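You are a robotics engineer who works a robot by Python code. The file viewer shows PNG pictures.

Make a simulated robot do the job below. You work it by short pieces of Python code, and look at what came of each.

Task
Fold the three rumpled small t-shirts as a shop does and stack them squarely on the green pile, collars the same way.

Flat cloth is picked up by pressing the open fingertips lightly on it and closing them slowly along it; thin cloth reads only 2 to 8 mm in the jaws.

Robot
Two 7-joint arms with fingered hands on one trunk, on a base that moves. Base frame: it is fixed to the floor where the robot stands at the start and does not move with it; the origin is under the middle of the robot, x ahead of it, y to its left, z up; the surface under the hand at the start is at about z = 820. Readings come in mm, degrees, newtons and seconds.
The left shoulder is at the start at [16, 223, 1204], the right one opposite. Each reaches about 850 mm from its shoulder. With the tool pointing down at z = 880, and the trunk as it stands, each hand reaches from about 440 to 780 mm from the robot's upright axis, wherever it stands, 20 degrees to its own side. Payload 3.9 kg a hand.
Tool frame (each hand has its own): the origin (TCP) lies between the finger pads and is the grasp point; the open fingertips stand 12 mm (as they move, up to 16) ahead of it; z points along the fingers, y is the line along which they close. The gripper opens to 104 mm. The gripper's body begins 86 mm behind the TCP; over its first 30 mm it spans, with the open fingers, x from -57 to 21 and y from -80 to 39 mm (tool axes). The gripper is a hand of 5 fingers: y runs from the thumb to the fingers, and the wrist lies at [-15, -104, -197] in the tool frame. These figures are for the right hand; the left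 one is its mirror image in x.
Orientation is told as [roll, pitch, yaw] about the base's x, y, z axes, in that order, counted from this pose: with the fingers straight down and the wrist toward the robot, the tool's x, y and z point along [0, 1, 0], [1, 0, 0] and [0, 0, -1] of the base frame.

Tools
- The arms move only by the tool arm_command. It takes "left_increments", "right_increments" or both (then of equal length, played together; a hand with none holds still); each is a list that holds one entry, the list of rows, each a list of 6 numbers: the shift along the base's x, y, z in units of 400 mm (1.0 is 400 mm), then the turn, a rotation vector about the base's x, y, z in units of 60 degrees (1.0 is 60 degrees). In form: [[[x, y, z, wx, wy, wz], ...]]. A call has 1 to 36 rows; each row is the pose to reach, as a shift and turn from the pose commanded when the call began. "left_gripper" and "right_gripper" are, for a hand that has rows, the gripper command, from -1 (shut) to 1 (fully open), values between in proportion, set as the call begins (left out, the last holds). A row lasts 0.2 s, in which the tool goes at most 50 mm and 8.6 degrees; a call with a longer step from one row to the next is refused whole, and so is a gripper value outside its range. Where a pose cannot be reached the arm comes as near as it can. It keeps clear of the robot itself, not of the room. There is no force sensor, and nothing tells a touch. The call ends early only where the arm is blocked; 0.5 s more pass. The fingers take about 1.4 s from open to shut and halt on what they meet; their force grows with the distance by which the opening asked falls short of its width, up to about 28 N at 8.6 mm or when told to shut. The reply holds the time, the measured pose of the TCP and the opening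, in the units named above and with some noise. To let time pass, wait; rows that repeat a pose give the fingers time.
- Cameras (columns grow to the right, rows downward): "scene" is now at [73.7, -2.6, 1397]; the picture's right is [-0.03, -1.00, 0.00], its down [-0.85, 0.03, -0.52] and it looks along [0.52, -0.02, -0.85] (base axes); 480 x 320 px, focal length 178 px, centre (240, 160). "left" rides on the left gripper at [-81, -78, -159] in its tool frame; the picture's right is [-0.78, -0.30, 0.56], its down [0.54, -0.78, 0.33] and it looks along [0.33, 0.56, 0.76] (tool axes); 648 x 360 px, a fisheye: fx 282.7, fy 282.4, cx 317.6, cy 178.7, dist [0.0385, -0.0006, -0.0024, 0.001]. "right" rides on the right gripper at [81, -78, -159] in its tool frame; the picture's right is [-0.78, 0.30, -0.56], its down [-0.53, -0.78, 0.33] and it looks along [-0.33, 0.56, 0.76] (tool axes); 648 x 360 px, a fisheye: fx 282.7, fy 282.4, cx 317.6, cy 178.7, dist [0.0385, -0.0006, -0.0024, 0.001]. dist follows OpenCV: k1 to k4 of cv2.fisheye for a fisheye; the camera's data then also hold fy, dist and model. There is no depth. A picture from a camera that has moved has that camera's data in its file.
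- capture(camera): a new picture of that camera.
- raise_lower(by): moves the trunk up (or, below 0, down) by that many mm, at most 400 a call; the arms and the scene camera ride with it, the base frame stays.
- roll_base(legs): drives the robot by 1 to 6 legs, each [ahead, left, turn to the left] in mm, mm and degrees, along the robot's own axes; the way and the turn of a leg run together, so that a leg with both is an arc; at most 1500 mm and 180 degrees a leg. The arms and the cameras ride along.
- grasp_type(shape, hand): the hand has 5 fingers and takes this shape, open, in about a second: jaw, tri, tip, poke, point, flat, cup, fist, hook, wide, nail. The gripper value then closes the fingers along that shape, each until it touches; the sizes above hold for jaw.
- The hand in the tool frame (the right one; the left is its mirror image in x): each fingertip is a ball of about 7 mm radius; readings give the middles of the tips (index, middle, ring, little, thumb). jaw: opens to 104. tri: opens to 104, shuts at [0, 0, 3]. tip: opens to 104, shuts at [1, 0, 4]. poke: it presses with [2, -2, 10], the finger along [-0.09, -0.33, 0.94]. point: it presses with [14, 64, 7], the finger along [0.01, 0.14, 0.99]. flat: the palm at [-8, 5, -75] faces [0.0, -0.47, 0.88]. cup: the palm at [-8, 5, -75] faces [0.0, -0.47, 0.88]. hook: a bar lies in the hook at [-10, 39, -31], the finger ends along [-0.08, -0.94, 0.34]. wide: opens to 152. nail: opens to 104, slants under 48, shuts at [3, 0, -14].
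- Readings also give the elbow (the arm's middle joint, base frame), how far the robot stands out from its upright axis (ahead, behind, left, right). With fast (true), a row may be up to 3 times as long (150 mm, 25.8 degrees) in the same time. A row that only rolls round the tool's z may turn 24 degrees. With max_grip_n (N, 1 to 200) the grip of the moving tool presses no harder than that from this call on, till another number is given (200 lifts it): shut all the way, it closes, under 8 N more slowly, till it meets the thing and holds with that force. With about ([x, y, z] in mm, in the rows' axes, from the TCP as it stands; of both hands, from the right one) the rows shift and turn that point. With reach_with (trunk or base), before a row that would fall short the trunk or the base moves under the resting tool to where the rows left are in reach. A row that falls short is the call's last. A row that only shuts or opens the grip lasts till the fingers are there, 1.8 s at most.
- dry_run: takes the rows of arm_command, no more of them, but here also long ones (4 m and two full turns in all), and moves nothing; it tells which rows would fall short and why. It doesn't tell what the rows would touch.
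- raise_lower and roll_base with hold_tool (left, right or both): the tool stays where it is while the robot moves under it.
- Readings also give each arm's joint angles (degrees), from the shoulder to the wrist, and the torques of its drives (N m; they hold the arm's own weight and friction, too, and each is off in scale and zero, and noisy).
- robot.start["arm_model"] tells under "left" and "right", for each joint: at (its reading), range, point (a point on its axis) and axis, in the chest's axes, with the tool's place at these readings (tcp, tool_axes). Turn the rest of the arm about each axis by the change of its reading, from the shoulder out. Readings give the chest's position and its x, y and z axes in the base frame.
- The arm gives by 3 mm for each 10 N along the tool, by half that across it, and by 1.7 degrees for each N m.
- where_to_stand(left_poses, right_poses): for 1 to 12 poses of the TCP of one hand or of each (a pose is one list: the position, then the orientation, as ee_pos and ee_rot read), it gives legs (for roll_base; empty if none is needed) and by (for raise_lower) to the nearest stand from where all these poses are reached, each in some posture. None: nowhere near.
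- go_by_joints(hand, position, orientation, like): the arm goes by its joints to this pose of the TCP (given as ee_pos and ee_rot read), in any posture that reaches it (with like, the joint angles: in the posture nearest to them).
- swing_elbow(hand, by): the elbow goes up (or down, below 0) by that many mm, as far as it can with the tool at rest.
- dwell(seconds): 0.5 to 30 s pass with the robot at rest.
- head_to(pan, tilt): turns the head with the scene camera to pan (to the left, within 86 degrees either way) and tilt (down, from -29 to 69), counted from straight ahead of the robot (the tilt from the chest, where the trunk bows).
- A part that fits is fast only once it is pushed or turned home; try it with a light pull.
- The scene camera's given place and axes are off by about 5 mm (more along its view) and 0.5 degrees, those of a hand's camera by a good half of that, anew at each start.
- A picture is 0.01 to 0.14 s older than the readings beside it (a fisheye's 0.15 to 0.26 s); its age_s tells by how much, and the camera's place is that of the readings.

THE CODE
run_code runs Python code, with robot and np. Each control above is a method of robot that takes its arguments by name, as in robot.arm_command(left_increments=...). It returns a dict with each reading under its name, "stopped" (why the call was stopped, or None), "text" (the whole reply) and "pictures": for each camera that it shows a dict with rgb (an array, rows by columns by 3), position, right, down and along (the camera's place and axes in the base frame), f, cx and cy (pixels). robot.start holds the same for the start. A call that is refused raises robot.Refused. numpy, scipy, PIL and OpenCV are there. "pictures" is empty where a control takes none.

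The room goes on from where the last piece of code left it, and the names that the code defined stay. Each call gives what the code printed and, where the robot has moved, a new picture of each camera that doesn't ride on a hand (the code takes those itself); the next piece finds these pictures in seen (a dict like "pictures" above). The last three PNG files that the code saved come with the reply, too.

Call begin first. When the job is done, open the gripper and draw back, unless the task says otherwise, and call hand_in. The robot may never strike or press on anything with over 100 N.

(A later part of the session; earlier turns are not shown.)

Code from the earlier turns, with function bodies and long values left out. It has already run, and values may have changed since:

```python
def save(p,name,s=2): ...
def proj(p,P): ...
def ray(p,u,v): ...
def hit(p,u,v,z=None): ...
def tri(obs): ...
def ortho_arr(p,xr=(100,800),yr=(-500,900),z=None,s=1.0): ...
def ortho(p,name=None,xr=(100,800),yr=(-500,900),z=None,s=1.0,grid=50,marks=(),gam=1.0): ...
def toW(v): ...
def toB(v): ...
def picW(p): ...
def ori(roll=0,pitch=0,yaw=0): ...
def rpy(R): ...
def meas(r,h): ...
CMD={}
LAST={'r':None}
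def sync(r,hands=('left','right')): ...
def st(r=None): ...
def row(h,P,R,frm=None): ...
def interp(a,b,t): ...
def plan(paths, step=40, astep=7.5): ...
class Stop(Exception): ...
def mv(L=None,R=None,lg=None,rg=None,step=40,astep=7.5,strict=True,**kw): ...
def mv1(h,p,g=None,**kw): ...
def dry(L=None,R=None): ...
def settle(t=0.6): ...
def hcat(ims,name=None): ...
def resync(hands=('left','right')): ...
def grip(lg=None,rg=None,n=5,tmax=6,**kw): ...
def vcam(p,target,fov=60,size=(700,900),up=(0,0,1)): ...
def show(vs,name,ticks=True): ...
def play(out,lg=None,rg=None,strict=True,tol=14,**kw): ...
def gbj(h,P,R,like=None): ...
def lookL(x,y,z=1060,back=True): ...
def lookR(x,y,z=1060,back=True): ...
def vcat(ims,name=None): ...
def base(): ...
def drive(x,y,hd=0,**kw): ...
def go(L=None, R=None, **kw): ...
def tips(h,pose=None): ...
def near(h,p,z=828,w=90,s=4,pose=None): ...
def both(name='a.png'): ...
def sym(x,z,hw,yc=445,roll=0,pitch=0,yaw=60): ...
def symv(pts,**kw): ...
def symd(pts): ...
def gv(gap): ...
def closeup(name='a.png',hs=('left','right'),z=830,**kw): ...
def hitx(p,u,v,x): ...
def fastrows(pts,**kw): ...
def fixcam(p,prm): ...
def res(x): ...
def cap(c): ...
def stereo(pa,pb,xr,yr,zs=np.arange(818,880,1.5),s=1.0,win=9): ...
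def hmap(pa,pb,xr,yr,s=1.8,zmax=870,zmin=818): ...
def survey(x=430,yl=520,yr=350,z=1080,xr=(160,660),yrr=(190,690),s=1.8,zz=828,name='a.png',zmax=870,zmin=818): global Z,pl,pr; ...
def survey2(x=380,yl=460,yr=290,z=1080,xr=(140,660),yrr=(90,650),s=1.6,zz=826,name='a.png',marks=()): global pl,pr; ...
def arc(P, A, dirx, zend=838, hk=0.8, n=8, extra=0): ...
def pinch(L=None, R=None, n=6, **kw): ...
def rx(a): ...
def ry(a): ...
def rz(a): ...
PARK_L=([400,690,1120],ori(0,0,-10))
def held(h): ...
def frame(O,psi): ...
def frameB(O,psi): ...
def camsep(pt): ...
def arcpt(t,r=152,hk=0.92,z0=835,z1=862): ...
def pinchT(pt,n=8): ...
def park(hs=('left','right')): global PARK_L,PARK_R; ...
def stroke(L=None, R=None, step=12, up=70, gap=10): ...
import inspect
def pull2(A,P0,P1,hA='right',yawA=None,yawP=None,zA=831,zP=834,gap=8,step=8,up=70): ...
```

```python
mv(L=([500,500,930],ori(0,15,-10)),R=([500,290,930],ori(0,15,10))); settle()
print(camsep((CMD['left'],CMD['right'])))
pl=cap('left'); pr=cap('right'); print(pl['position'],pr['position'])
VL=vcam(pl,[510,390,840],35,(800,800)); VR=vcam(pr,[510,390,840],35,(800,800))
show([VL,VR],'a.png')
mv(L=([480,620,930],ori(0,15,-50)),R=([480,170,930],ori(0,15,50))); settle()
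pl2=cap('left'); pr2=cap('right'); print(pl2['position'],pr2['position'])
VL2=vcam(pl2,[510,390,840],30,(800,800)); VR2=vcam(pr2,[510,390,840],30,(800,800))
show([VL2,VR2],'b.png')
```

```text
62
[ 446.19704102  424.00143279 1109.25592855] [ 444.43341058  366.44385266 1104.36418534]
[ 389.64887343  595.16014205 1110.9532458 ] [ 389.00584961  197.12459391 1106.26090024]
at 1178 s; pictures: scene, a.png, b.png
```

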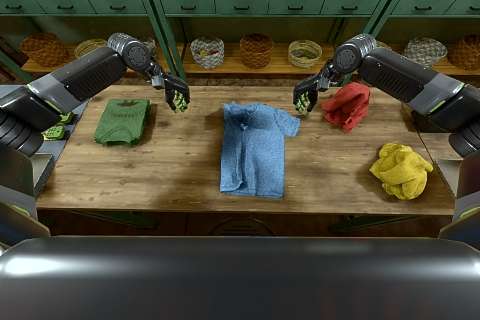

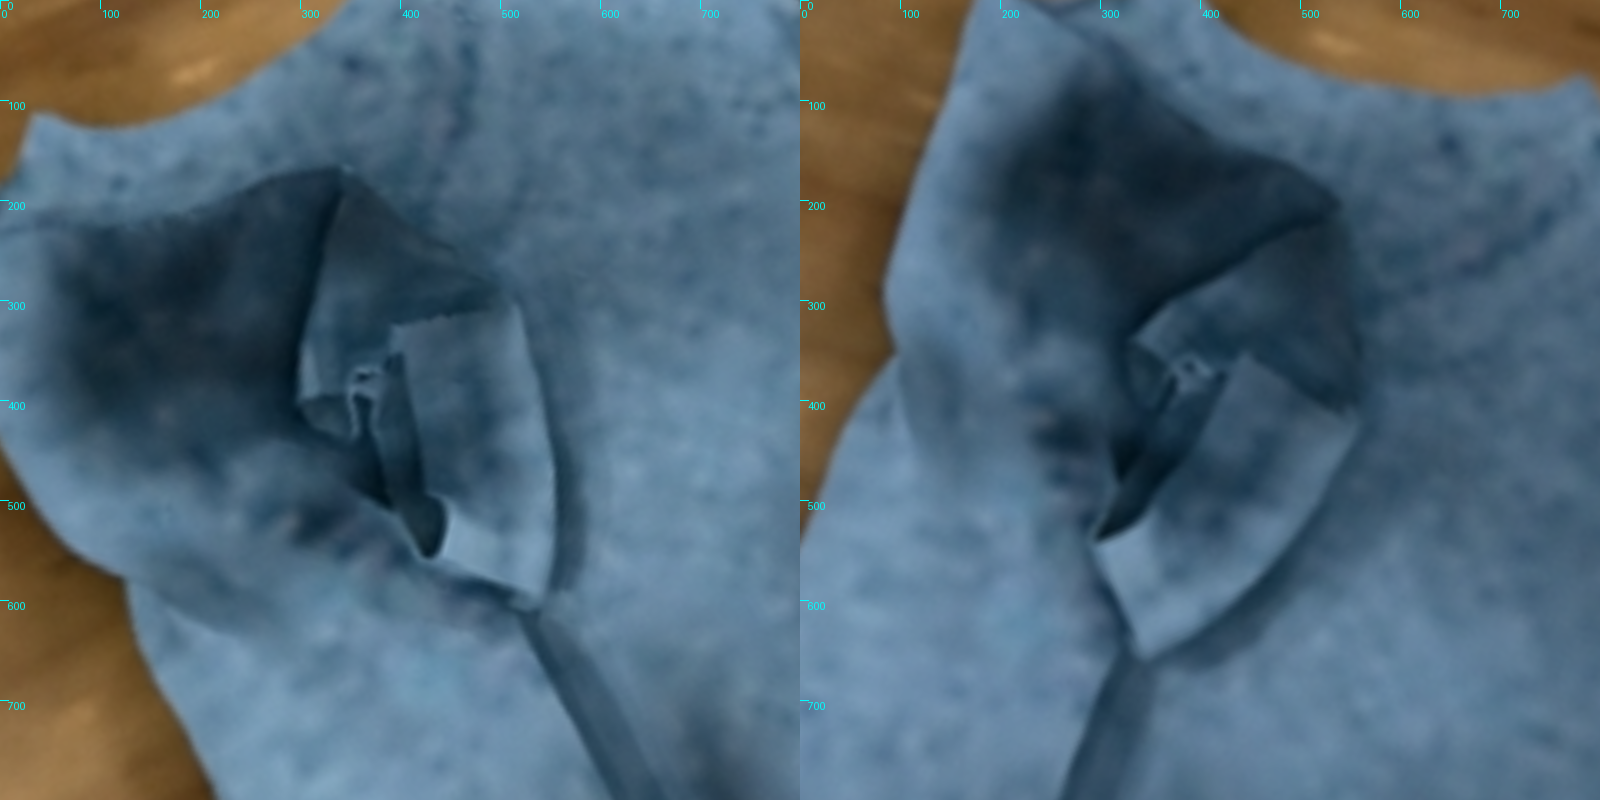

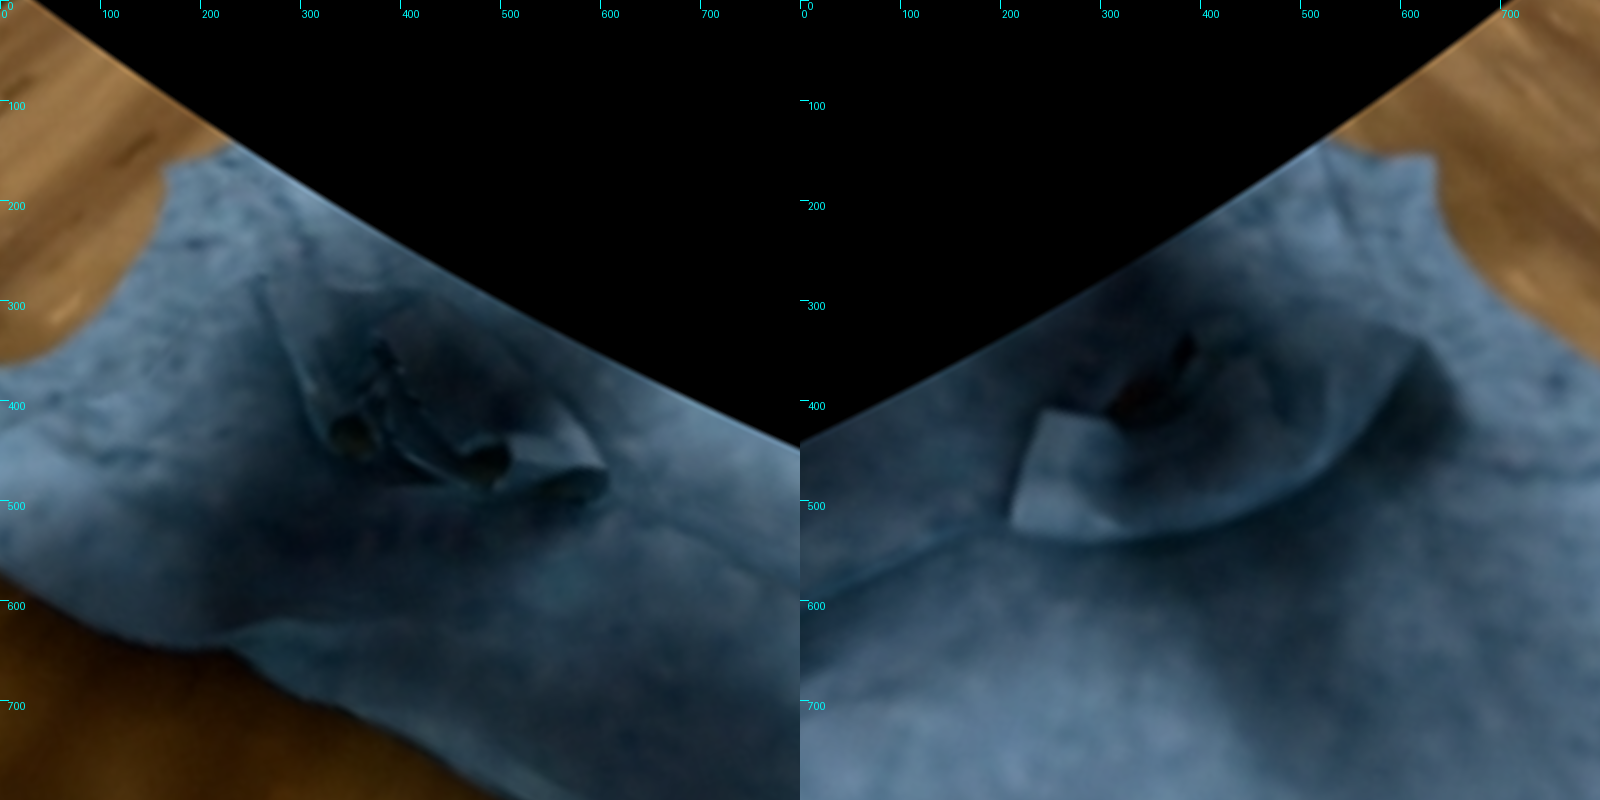

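```python
print('bottom corner',tri([(VL,428,557),(VR,296,540),(VL2,490,490),(VR2,243,410)]))
print('pleat corner',tri([(VL,392,326),(VR,450,352)]))
print('top tip',tri([(VL,300,402),(VR,328,343),(VL2,325,435)]))
print('fold bottom',tri([(VL,540,600),(VR,338,660),(VL2,607,470),(VR2,213,530)]))
print('fold top',tri([(VL,345,167),(VR,540,203),(VL2,262,277),(VR2,622,338)]))
print('fold mid',tri([(VL,515,305),(VR,558,412)]))
print('notch',tri([(VL,125,580),(VR,98,355)]))
```

```text
bottom corner (array([476.04022763, 402.39100228, 842.44755116]), [np.float64(1.2253106653208607), np.float64(3.260109315005801), np.float64(2.770548077384987), np.float64(2.0030250113293238)])
pleat corner (array([525.14747037, 383.46492457, 839.14640115]), [np.float64(0.9987887264183813), np.float64(0.9987887264181842)])
top tip (array([518.39352064, 409.39217534, 841.18514652]), [np.float64(1.2030160741396296), np.float64(1.8981157771844528), np.float64(0.701137805141888)])
fold bottom (array([456.5887902 , 383.17780414, 837.19581061]), [np.float64(1.42969755813782), np.float64(2.5321181021431727), np.float64(1.7995916525043376), np.float64(1.004100561990296)])
fold top (array([561.98655066, 375.24095644, 844.48867797]), [np.float64(1.2906380521955658), np.float64(0.5465722504293259), np.float64(2.0968666364354083), np.float64(1.2254480503844085)])
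fold mid (array([517.57727691, 357.27733316, 842.11222231]), [np.float64(0.7727416063325389), np.float64(0.7727416063325021)])
notch (array([504.1603289 , 462.4915074 , 819.35526856]), [np.float64(2.66612983541002), np.float64(2.6661298354101928)])
at 1178 s; pictures: none, as the robot has not moved
```

```python
mv(L=([380,560,960],ori(0,0,-60)),R=([380,200,960],ori(0,0,60)))
pull2([222,272],[228,445],[224,470],yawA=85,yawP=-85,zP=836,up=60,step=6)
mv(L=([380,560,960],ori(0,0,-60)),R=([380,200,960],ori(0,0,60)))
park()
survey2(x=400,yl=480,yr=300,xr=(140,700),yrr=(120,600),s=1.7,zz=826)
```

```text
camsep 314
at 1202 s; pictures: scene, a.png
```

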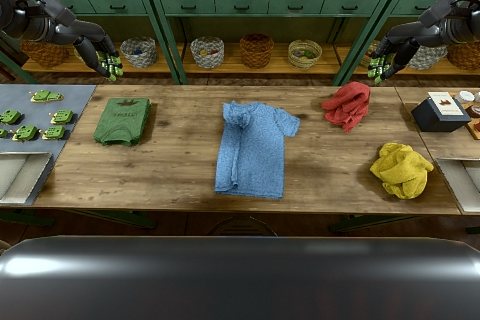

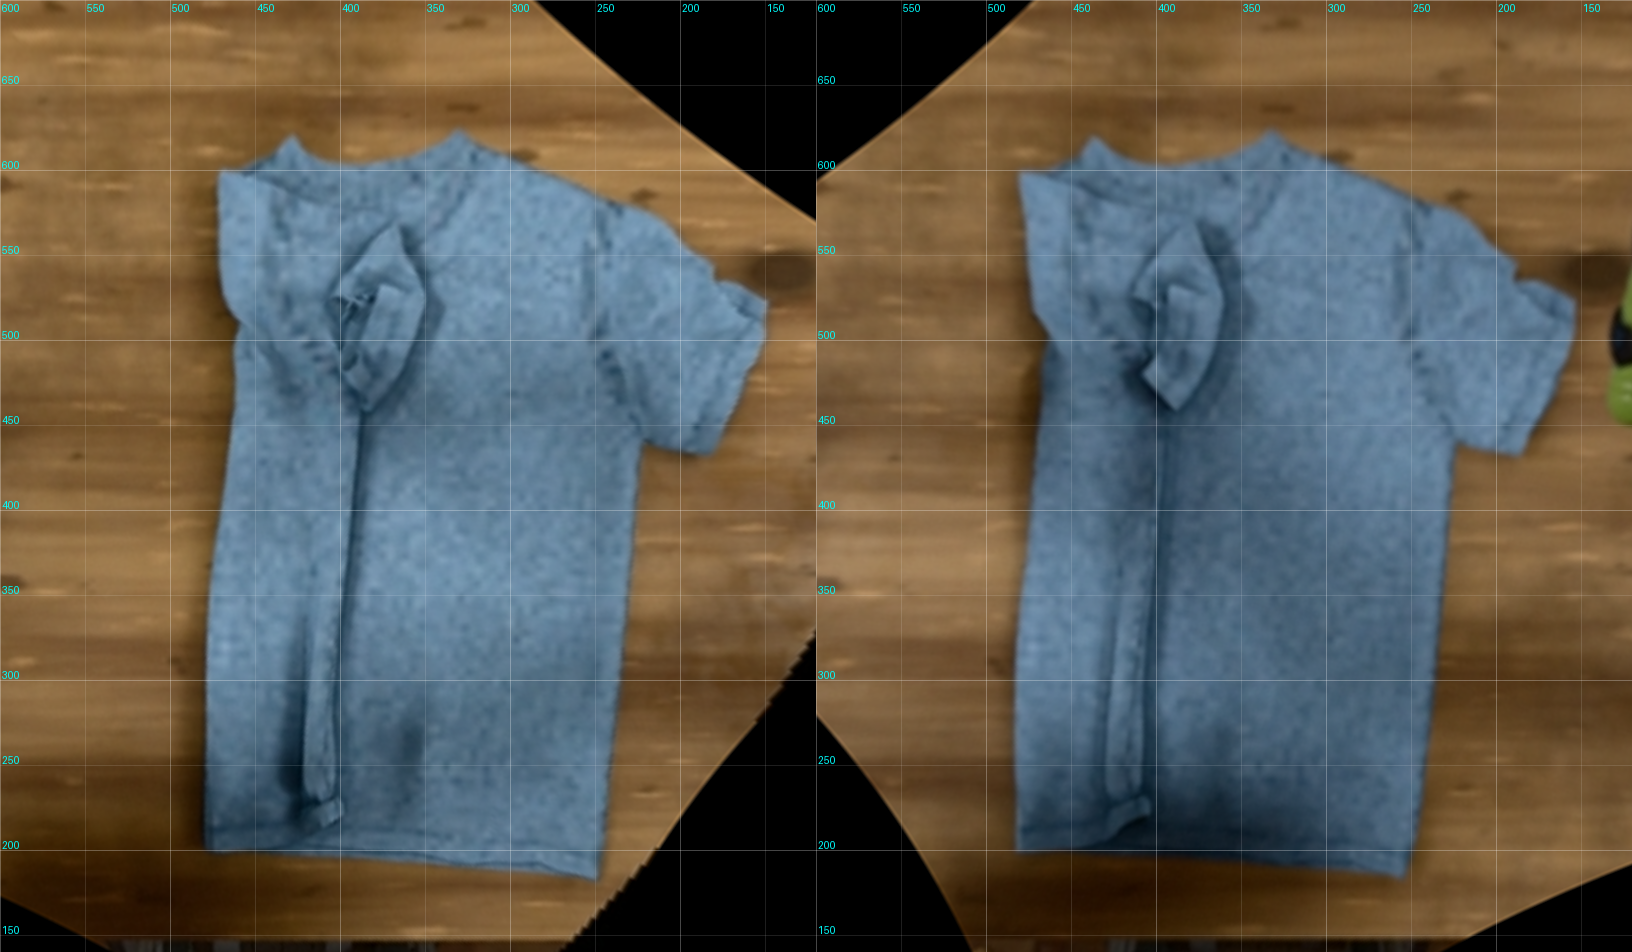

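```python
PR=np.array([488,181]); PL=np.array([203,265])
mv(R=([PR[0],PR[1],950],ori(0,0,78)),L=([330,440,980],ori(0,0,-60)),lg=gv(24),rg=gv(26))
mv(L=([PL[0],PL[1],900],ori(0,0,-90)))
go(L=([PL[0],PL[1],865],None),R=([PR[0],PR[1],865],None))
mv(L=([PL[0],PL[1],830.5],None),R=([PR[0],PR[1],830.5],None),step=12); settle(0.5)
closeup('b.png',z=826,w=100,s=4)
pinch(L=[PL[0],PL[1]+8,830.5],R=[PR[0]+2,PR[1]+8,830.5],n=4)
print(held('left'),held('right'))
mv(L=(CMD['left'][0]+[0,2,16],None),R=(CMD['right'][0]+[0,2,16],None),step=8)
closeup('a.png',z=835,w=140,s=3); print(held('left'),held('right')); st()
```

```text
gaps 0.0 0.3 t 1214.2
12.4 11.0
12.4 11.0
left [202.2 275.6 846.4] [  0.1  -0.1 -90.4] gap 0.0 err [-0.8  0.6 -0.1] q [56.7, 16.0, -93.9, 113.4, 49.5, -54.4, 8.7] elb [ 238.  684. 1048.]
right [489.1 190.5 849.3] [-0.2 -0.1 78.1] gap 0.3 err [-0.9 -0.5  2.8] q [61.0, 41.7, -72.8, 70.7, 103.1, -58.4, -62.0] elb [ 212.  -39. 1108.]
base [-40. 385.] 1.1 chest [ -60.  384. 1228.] t 1215.9 stopped None
at 1216 s; pictures: scene, b.png, a.png
```

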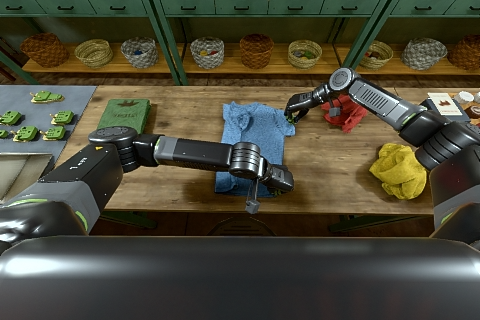

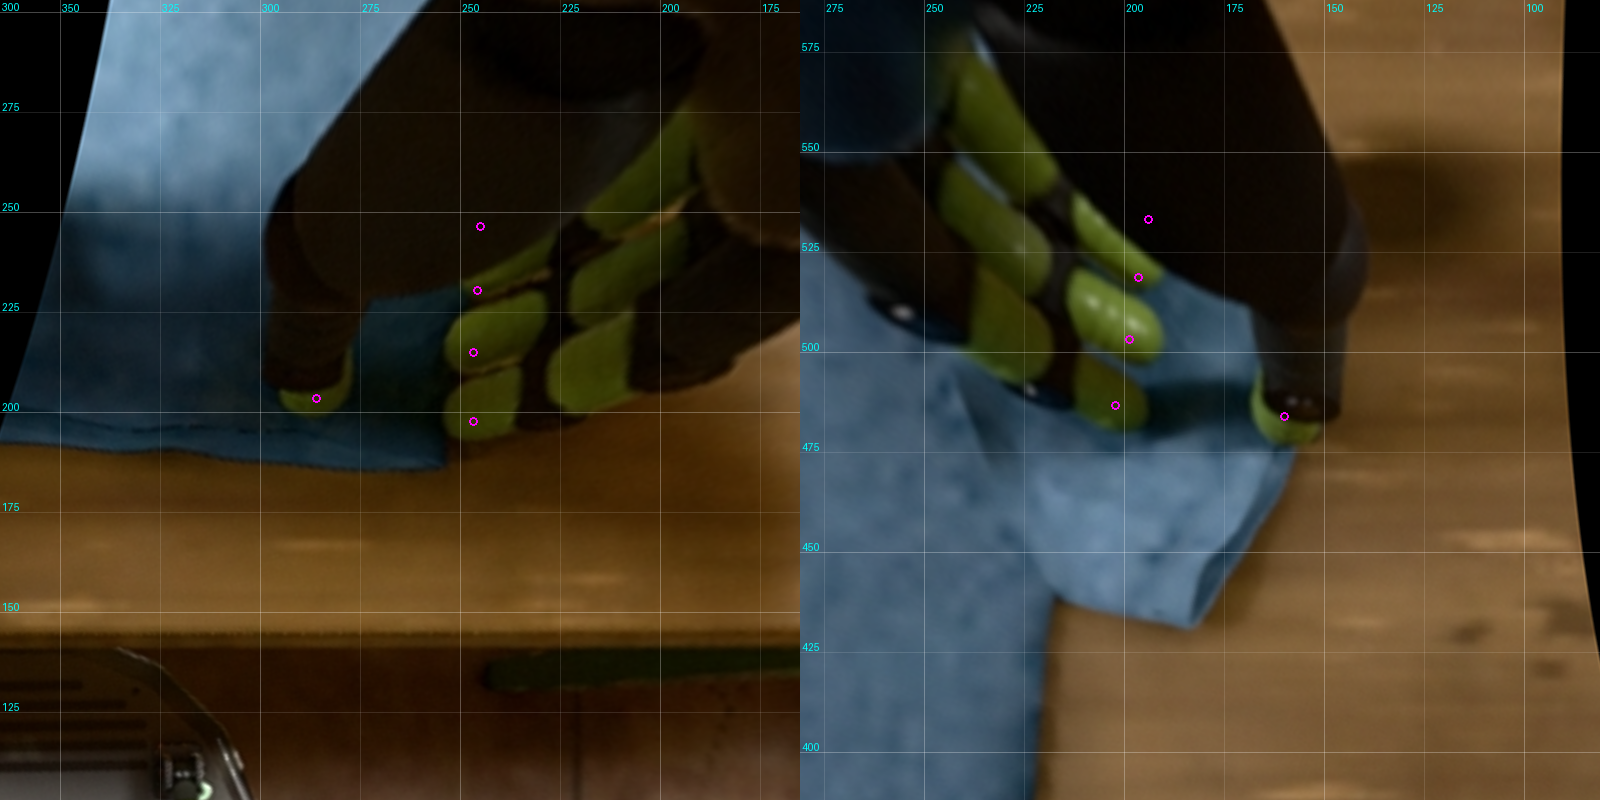

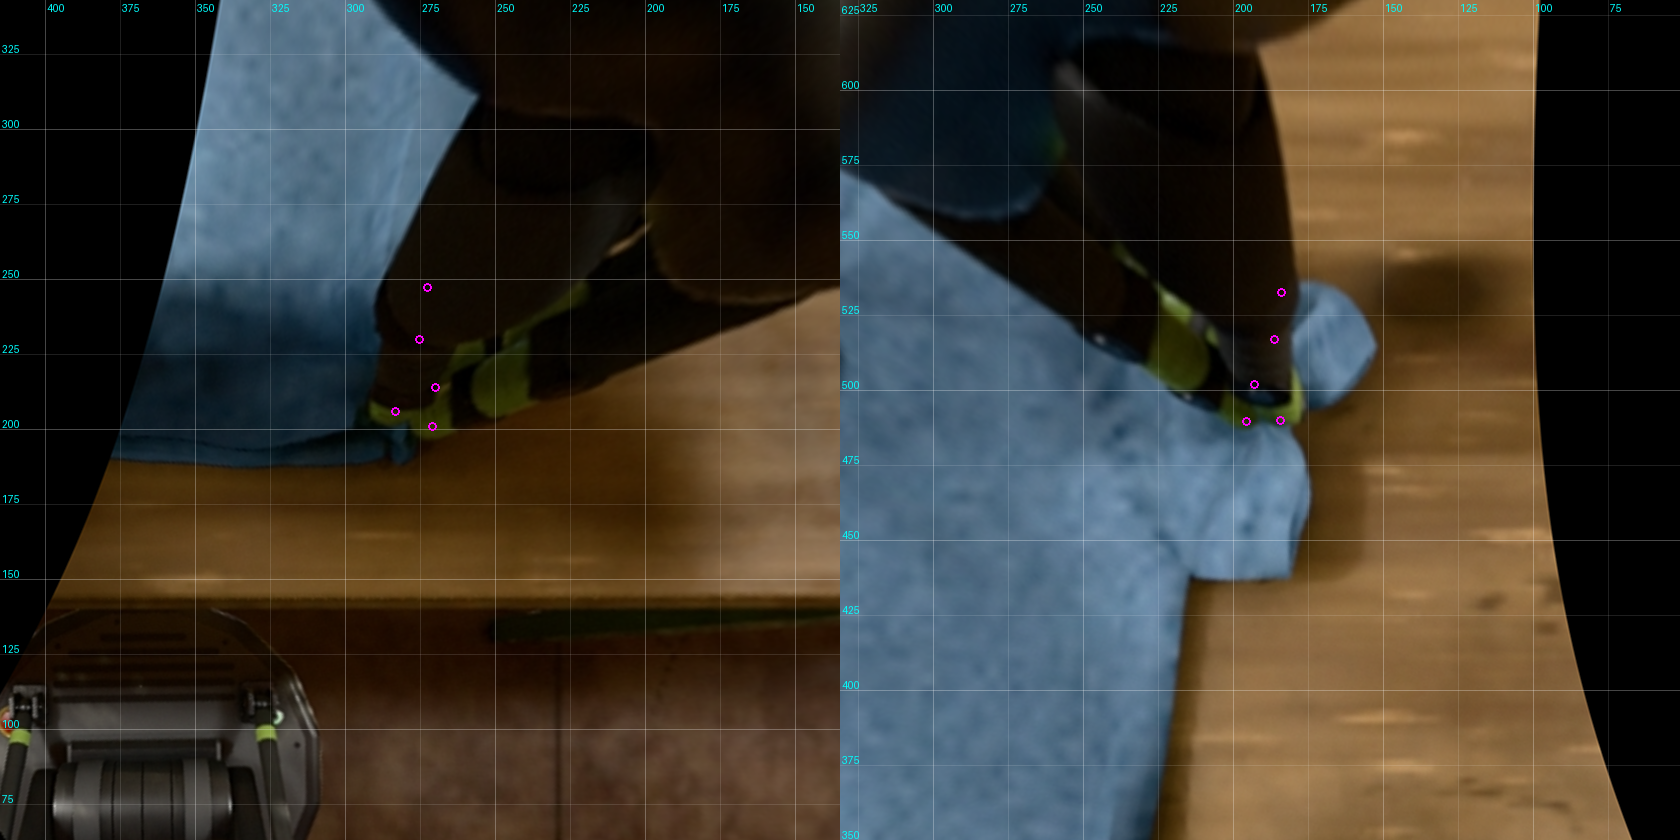

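```python
d=[np.cos(np.radians(-2.5)),np.sin(np.radians(-2.5))]
aL=arc([203,274],[203,317],d,zend=843,hk=0.95)
aR=arc([490,190],[490,303],d,zend=858,hk=0.8)
pL=[];pR=[]
for i in range(8):
    k=max(0,(i-2)/5)
    if i<2: aL[i][2]=max(aL[i][2],848); aR[i][2]=max(aR[i][2],852)
    pL.append((aL[i],rx(-25*k)@ori(0,0,-90))); pR.append((aR[i],rx(-35*k)@ori(0,0,78)))
print(np.round(aL[-1]),np.round(aR[-1]),dry(L=pL,R=pR)['text'][:200])
mv(L=pL,R=pR,step=18); settle(0.8)
print(held('left'),held('right')); st()
closeup('a.png',z=832,w=160,s=2.6)
p=cap('scene'); ortho(p,'b.png',xr=(140,700),yr=(120,700),z=828,s=1.4)
```

```text
[207. 360. 843.] [500. 416. 858.] every row is in reach
left fingertips at the last pose, as now bent (base frame): [[177.0, 369.0, 840.0], [190.0, 369.0, 841.0], [205.0, 377.0, 843.0], [221.0, 381.0, 854.0], [181.0, 380.0, 835.0]]
ri
12.4 11.0
left [207.4 359.6 843. ] [  0.2 -25.2 -90.2] gap 0.0 err [ 0.7 -0.2  0. ] q [57.0, 42.3, -104.4, 117.9, 73.1, -10.9, -26.6] elb [ 180.  820. 1085.]
right [499.3 415.3 861.5] [-8.1 34.  75.6] gap 0.3 err [-0.5 -0.3  3.5] q [76.2, -5.6, -93.2, 44.3, 76.2, -73.0, -27.2] elb [ 292.  218. 1149.]
base [-40. 385.] 1.1 chest [ -60.  387. 1229.] t 1222.0 stopped None
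at 1223 s; pictures: scene, a.png, b.png
```

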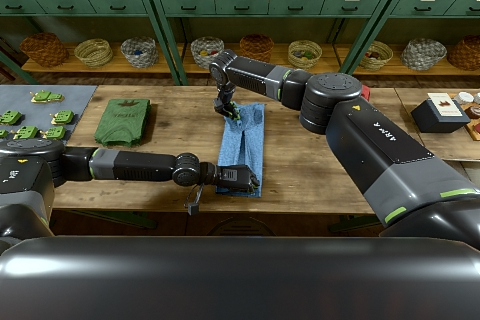

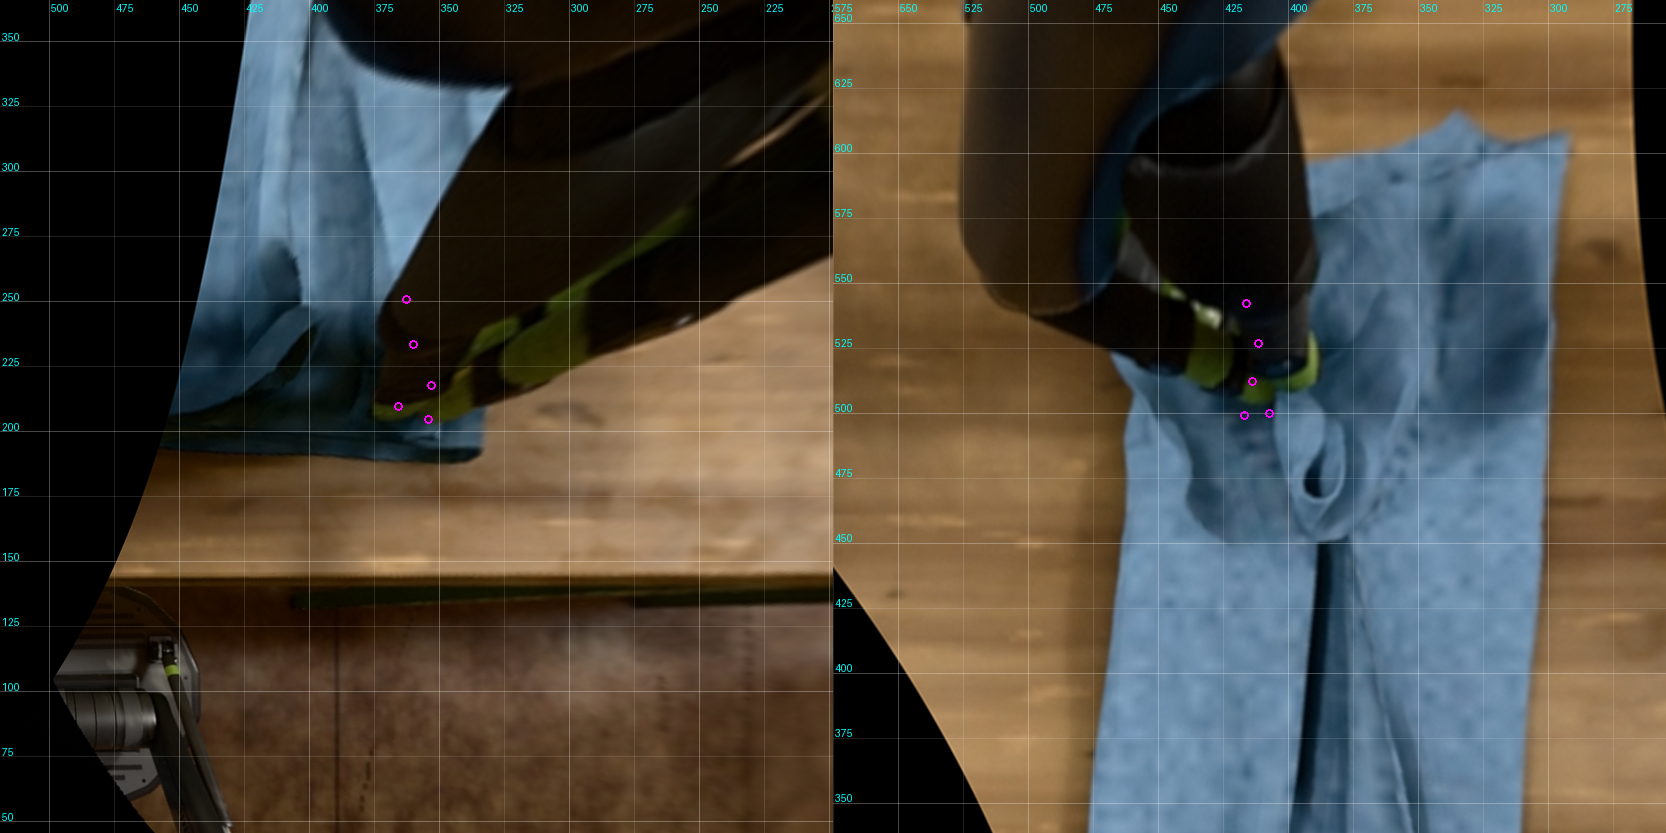

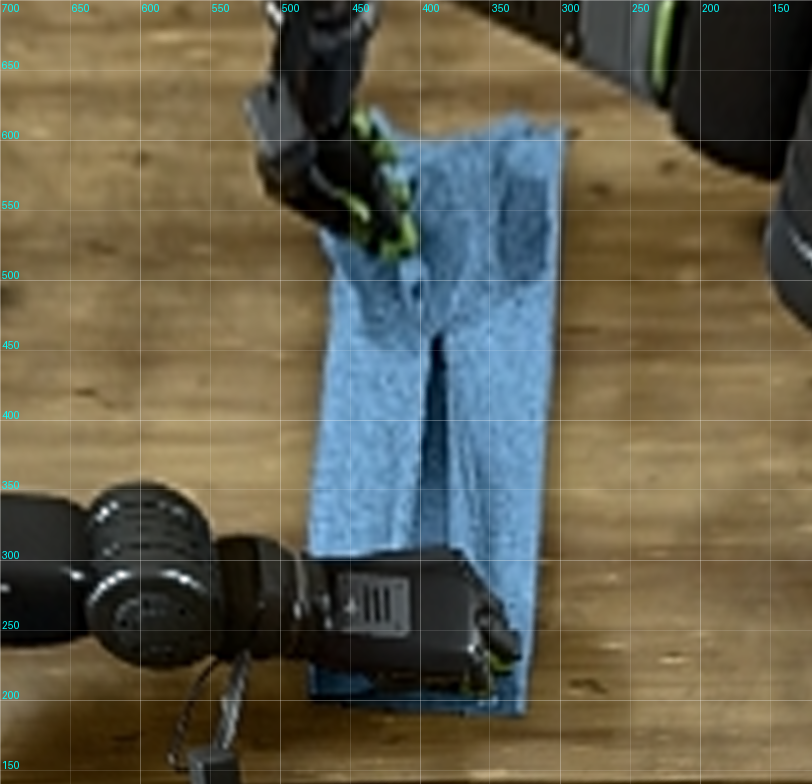

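```python
mv(L=[(CMD['left'][0]+[0,-4,6],None),(CMD['left'][0]+[-1,-22,5],None),(CMD['left'][0]+[-1,-18,1],None)],step=6)
closeup('b.png',hs=('left',),z=828,w=120,s=3)
grip(gv(24),gv(26))
mv(L=[(CMD['left'][0]+[0,6,25],None),(CMD['left'][0]+[30,30,90],ori(0,0,-80))],R=[(CMD['right'][0]+[0,14,18],None),(CMD['right'][0]+[0,15,90],ori(0,0,75))],step=12)
mv(L=([350,480,980],ori(0,0,-50)),R=([480,250,980],ori(0,0,50)))
park()
survey(x=400,yl=480,yr=300,xr=(140,680),yrr=(240,540),s=1.8,zz=828)
```

```text
gaps 24.3 27.9 t 1227.5
at 1242 s; pictures: scene, b.png, a.png
```

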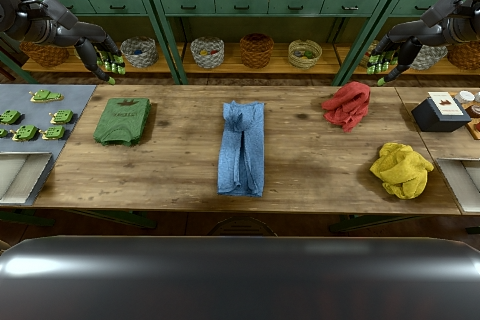

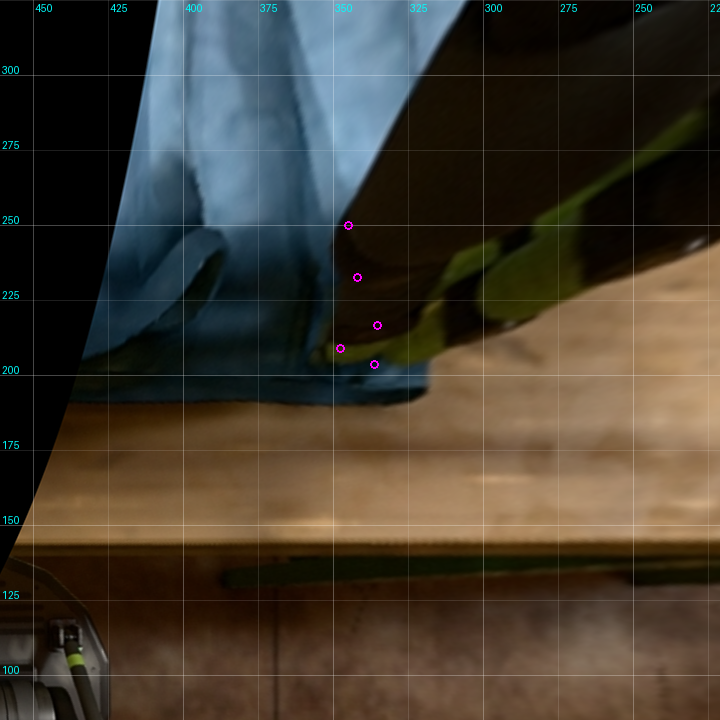

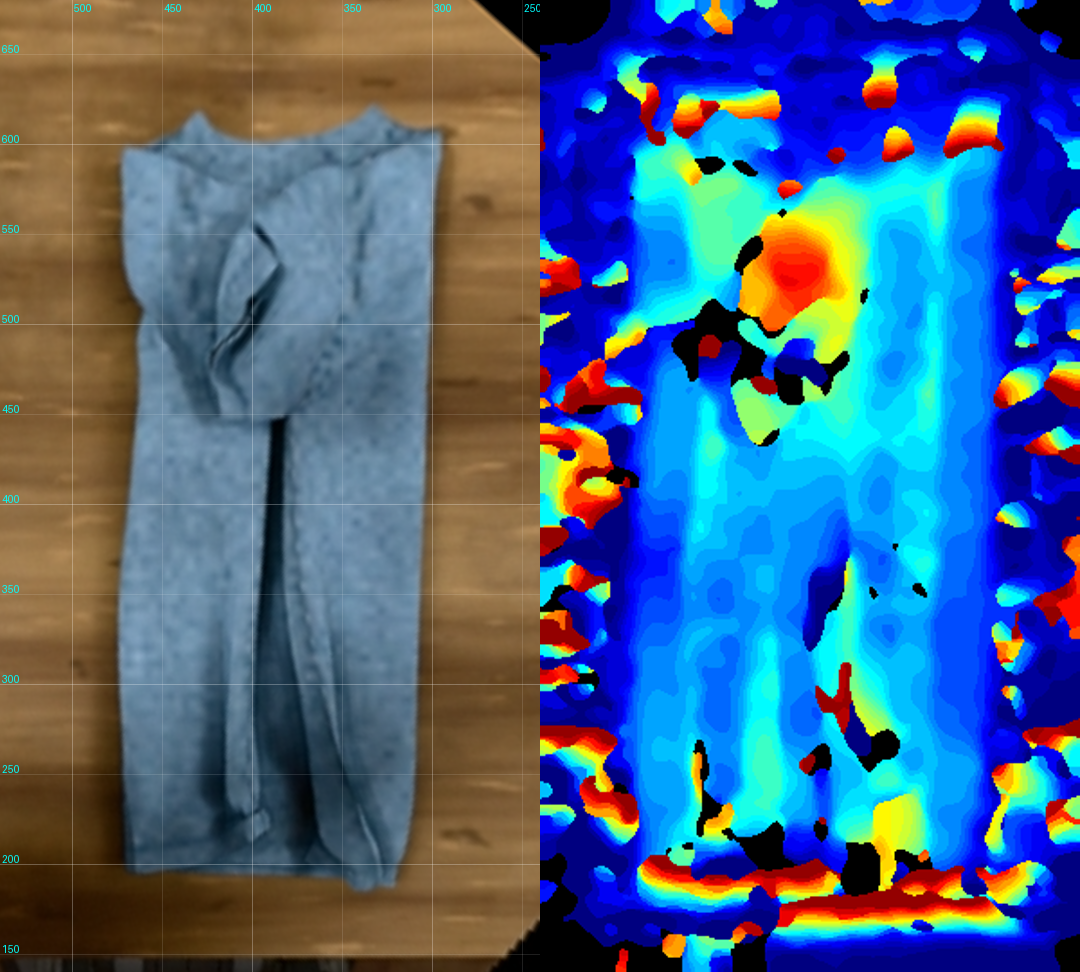

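```python
def spose(h,T,F,yaw):
    # T thumb centre, F index/middle line centre (3d), both in the vertical plane of the closing line
    T=np.array(T,float);F=np.array(F,float); d=F-T; L=np.linalg.norm(d); yv=d/L
    z0=np.array([0,0,-1.]); zv=z0-yv*(z0@yv); zv/=np.linalg.norm(zv); xv=np.cross(yv,zv)
    R=np.column_stack([xv,yv,zv]); return ((T+F)/2-3*zv,R),L-15
def sweep(h,T,dirdeg,prof,look=False):
    # thumb bottom pinned at T (x,y,z), fingertips' bottom follow prof [(dist,z),...]
    u=np.array([np.cos(np.radians(dirdeg)),np.sin(np.radians(dirdeg)),0]); T=np.array(T,float); Tc=T+[0,0,7]
    ds=[p[0] for p in prof]; zs=[p[1] for p in prof]
    D=np.linspace(ds[0],ds[-1],int(np.ceil((ds[-1]-ds[0])/9))+1)
    ps=[spose(h,Tc,[T[0]+u[0]*d,T[1]+u[1]*d,np.interp(d,ds,zs)+7],dirdeg) for d in D]
    k='L' if h=='left' else 'R'; g='lg' if h=='left' else 'rg'
    (P,R),gap=ps[0]
    mv(**{k:(P+[0,0,80],R),g:gv(max(gap,0))}); go(**{k:(P+[0,0,40],R)}); mv(**{k:(P,R)},step=10); settle(0.5)
    for (P,R),gap in ps[1:]:
        mv1(h,(P,R),gv(gap),step=3)
    if look: closeup('b.png',hs=(h,),z=835,w=130,s=3)
    print(np.round(tips(h,meas(LAST['r'],h))))
    mv(**{k:(CMD[h][0]+[0,0,70],None)},step=15)
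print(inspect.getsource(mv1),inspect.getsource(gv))
sweep('right',[508,340,829],82,[(22,838),(42,847),(70,847),(90,840),(112,837)],look=True)
park()
survey(x=400,yl=480,yr=300,xr=(140,680),yrr=(240,540),s=1.8,zz=828)
```

```text
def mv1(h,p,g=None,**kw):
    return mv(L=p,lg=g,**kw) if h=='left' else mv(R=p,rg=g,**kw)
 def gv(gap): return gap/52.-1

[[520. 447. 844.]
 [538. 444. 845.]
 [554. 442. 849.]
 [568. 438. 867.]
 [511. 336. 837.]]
at 1269 s; pictures: scene, b.png, a.png
```

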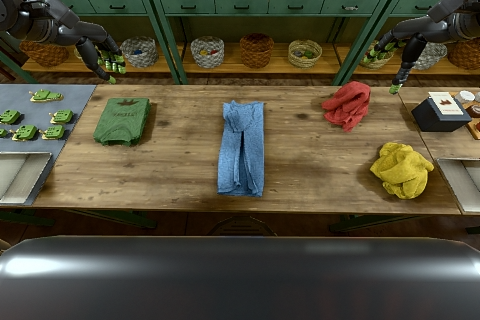

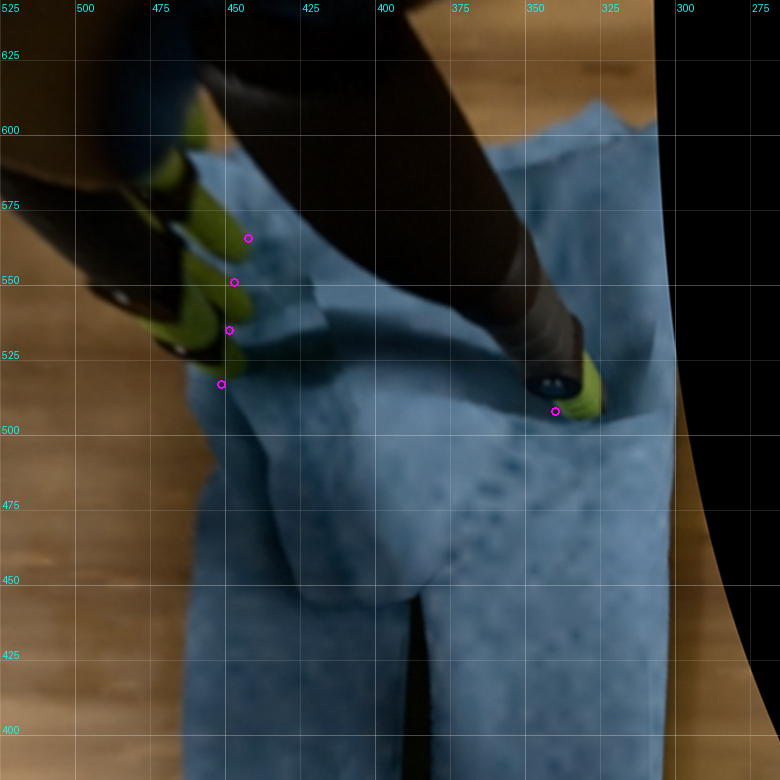

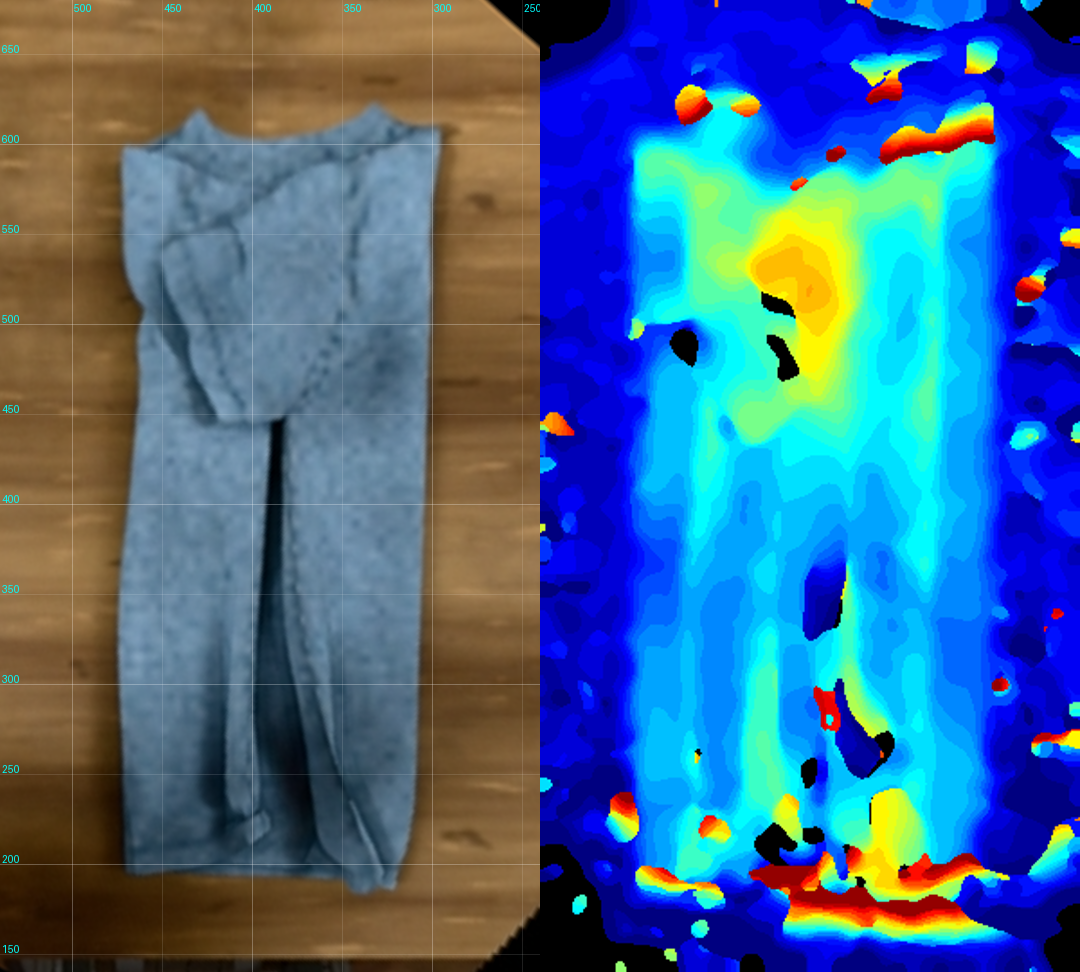

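```python
mv(R=([350,250,960],ori(0,0,70)))
sweep('right',[232,315,828],88,[(20,832),(50,832),(85,830)])
mv(R=([380,200,980],ori(0,0,60))); park(('right',))
mv(L=([350,540,960],ori(0,0,-70)))
sweep('left',[228,456,828],-88,[(20,832),(50,832),(90,831)])
mv(L=([380,560,980],ori(0,0,-60)))
park()
survey(x=400,yl=480,yr=300,xr=(140,680),yrr=(240,540),s=1.8,zz=828)
```

```text
[[230. 400. 836.]
 [248. 399. 836.]
 [263. 399. 840.]
 [279. 400. 853.]
 [233. 315. 835.]]
[[226. 367. 834.]
 [242. 367. 834.]
 [258. 368. 838.]
 [274. 367. 852.]
 [228. 459. 832.]]
at 1319 s; pictures: scene, a.png
```

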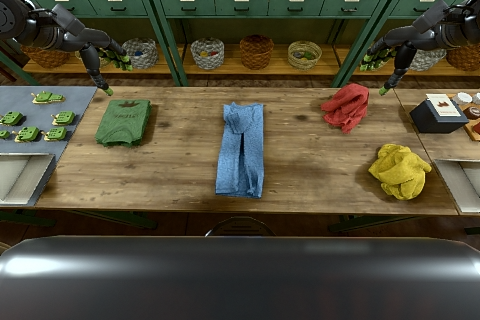

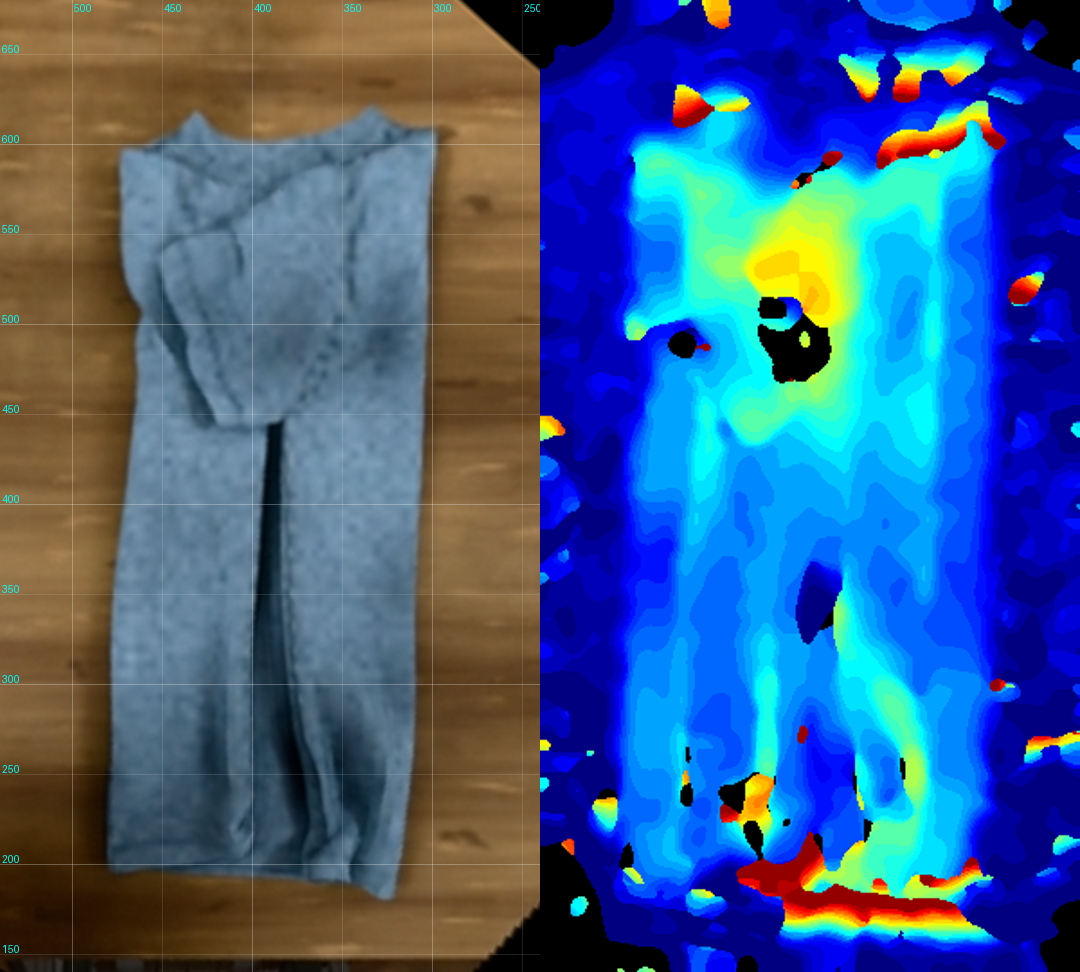

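```python
drive(-100,390,0)
F=frame([405,391],-1.8)
p0=F(185,880,66,p=12,du=-3); 
print(p0[0][0],p0[1][0],camsep(p0))
def foldpath(F,u0,u1,z0,z1,hw,p0,p1,hk=0.75,n=12,du0=0,du1=0):
    c=(u0+u1)/2; r=(u0-u1)/2; out=[]
    for t in np.linspace(0,np.pi,n+1)[1:]:
        k=t/np.pi
        out.append(F(c+r*np.cos(t),z0+(z1-z0)*k+hk*r*np.sin(t),hw,p=p0+(p1-p0)*k,du=du0+(du1-du0)*k))
    return out
pts=[p0,F(185,835,66,p=12,du=-3)]+foldpath(F,172,-168,832,858,66,12,-48)
print([camsep(p) for p in pts])
print(symd(pts))
```

```text
base [-9.330e+01  3.903e+02 -1.000e-01]
[np.float64(588.9833040857196), np.float64(451.2506748319189), 880] [np.float64(590.834123249601), np.float64(319.1273443091736), 880] 108
[108, 108, 108, 108, 108, 108, 108, 108, 108, 108, 108, 108, 108, 108]
['left hand would fall short: row 1, 2 (row 1: the arm is stretched; short by 15.0 mm and 1.0 degrees; another posture of the arm reaches the last pose; with reach_with the robot looks for a place from which the rows are in reach)', 'right hand would fall short: row 1, 2 (row 1: the arm is stretched; short by 12.0 mm and 1.0 degrees; another posture of the arm reaches the last pose; with reach_with the robot looks for a place from which the rows are in reach)']
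None
at 1321 s; pictures: scene
```

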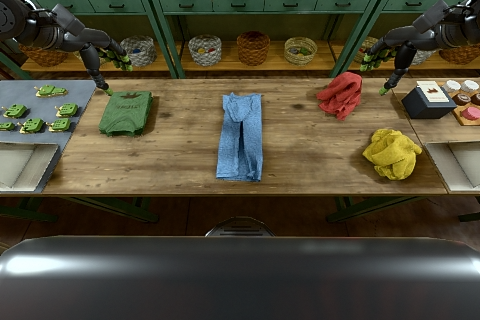

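```python
drive(-62,390,0)
symd(pts)
mv(L=([500,560,980],ori(0,5,-25)),R=([500,220,980],ori(0,5,25)),lg=gv(36),rg=gv(36))
go(*F(185,870,66,p=12,du=-3))
closeup('a.png',z=828,w=110,s=3.6); st()
```

```text
base [-6.550e+01  3.951e+02 -2.000e-01]
['every row is in reach']
left [589.  452.3 867.9] [-14.2   7.  -26.4] gap 37.3 err [ 0.1  1.1 -2.1] q [68.1, 7.1, -62.4, 31.1, 75.5, -54.3, -6.7] elb [ 257.  635. 1118.]
right [591.9 320.2 870.4] [14.1  6.5 22.8] gap 36.1 err [1.1 1.1 0.4] q [68.5, 9.1, -66.0, 34.3, 76.0, -52.4, -0.8] elb [ 256.  131. 1119.]
base [-66. 395.] -0.2 chest [ -88.  391. 1232.] t 1329.2 stopped None
at 1329 s; pictures: scene, a.png
```

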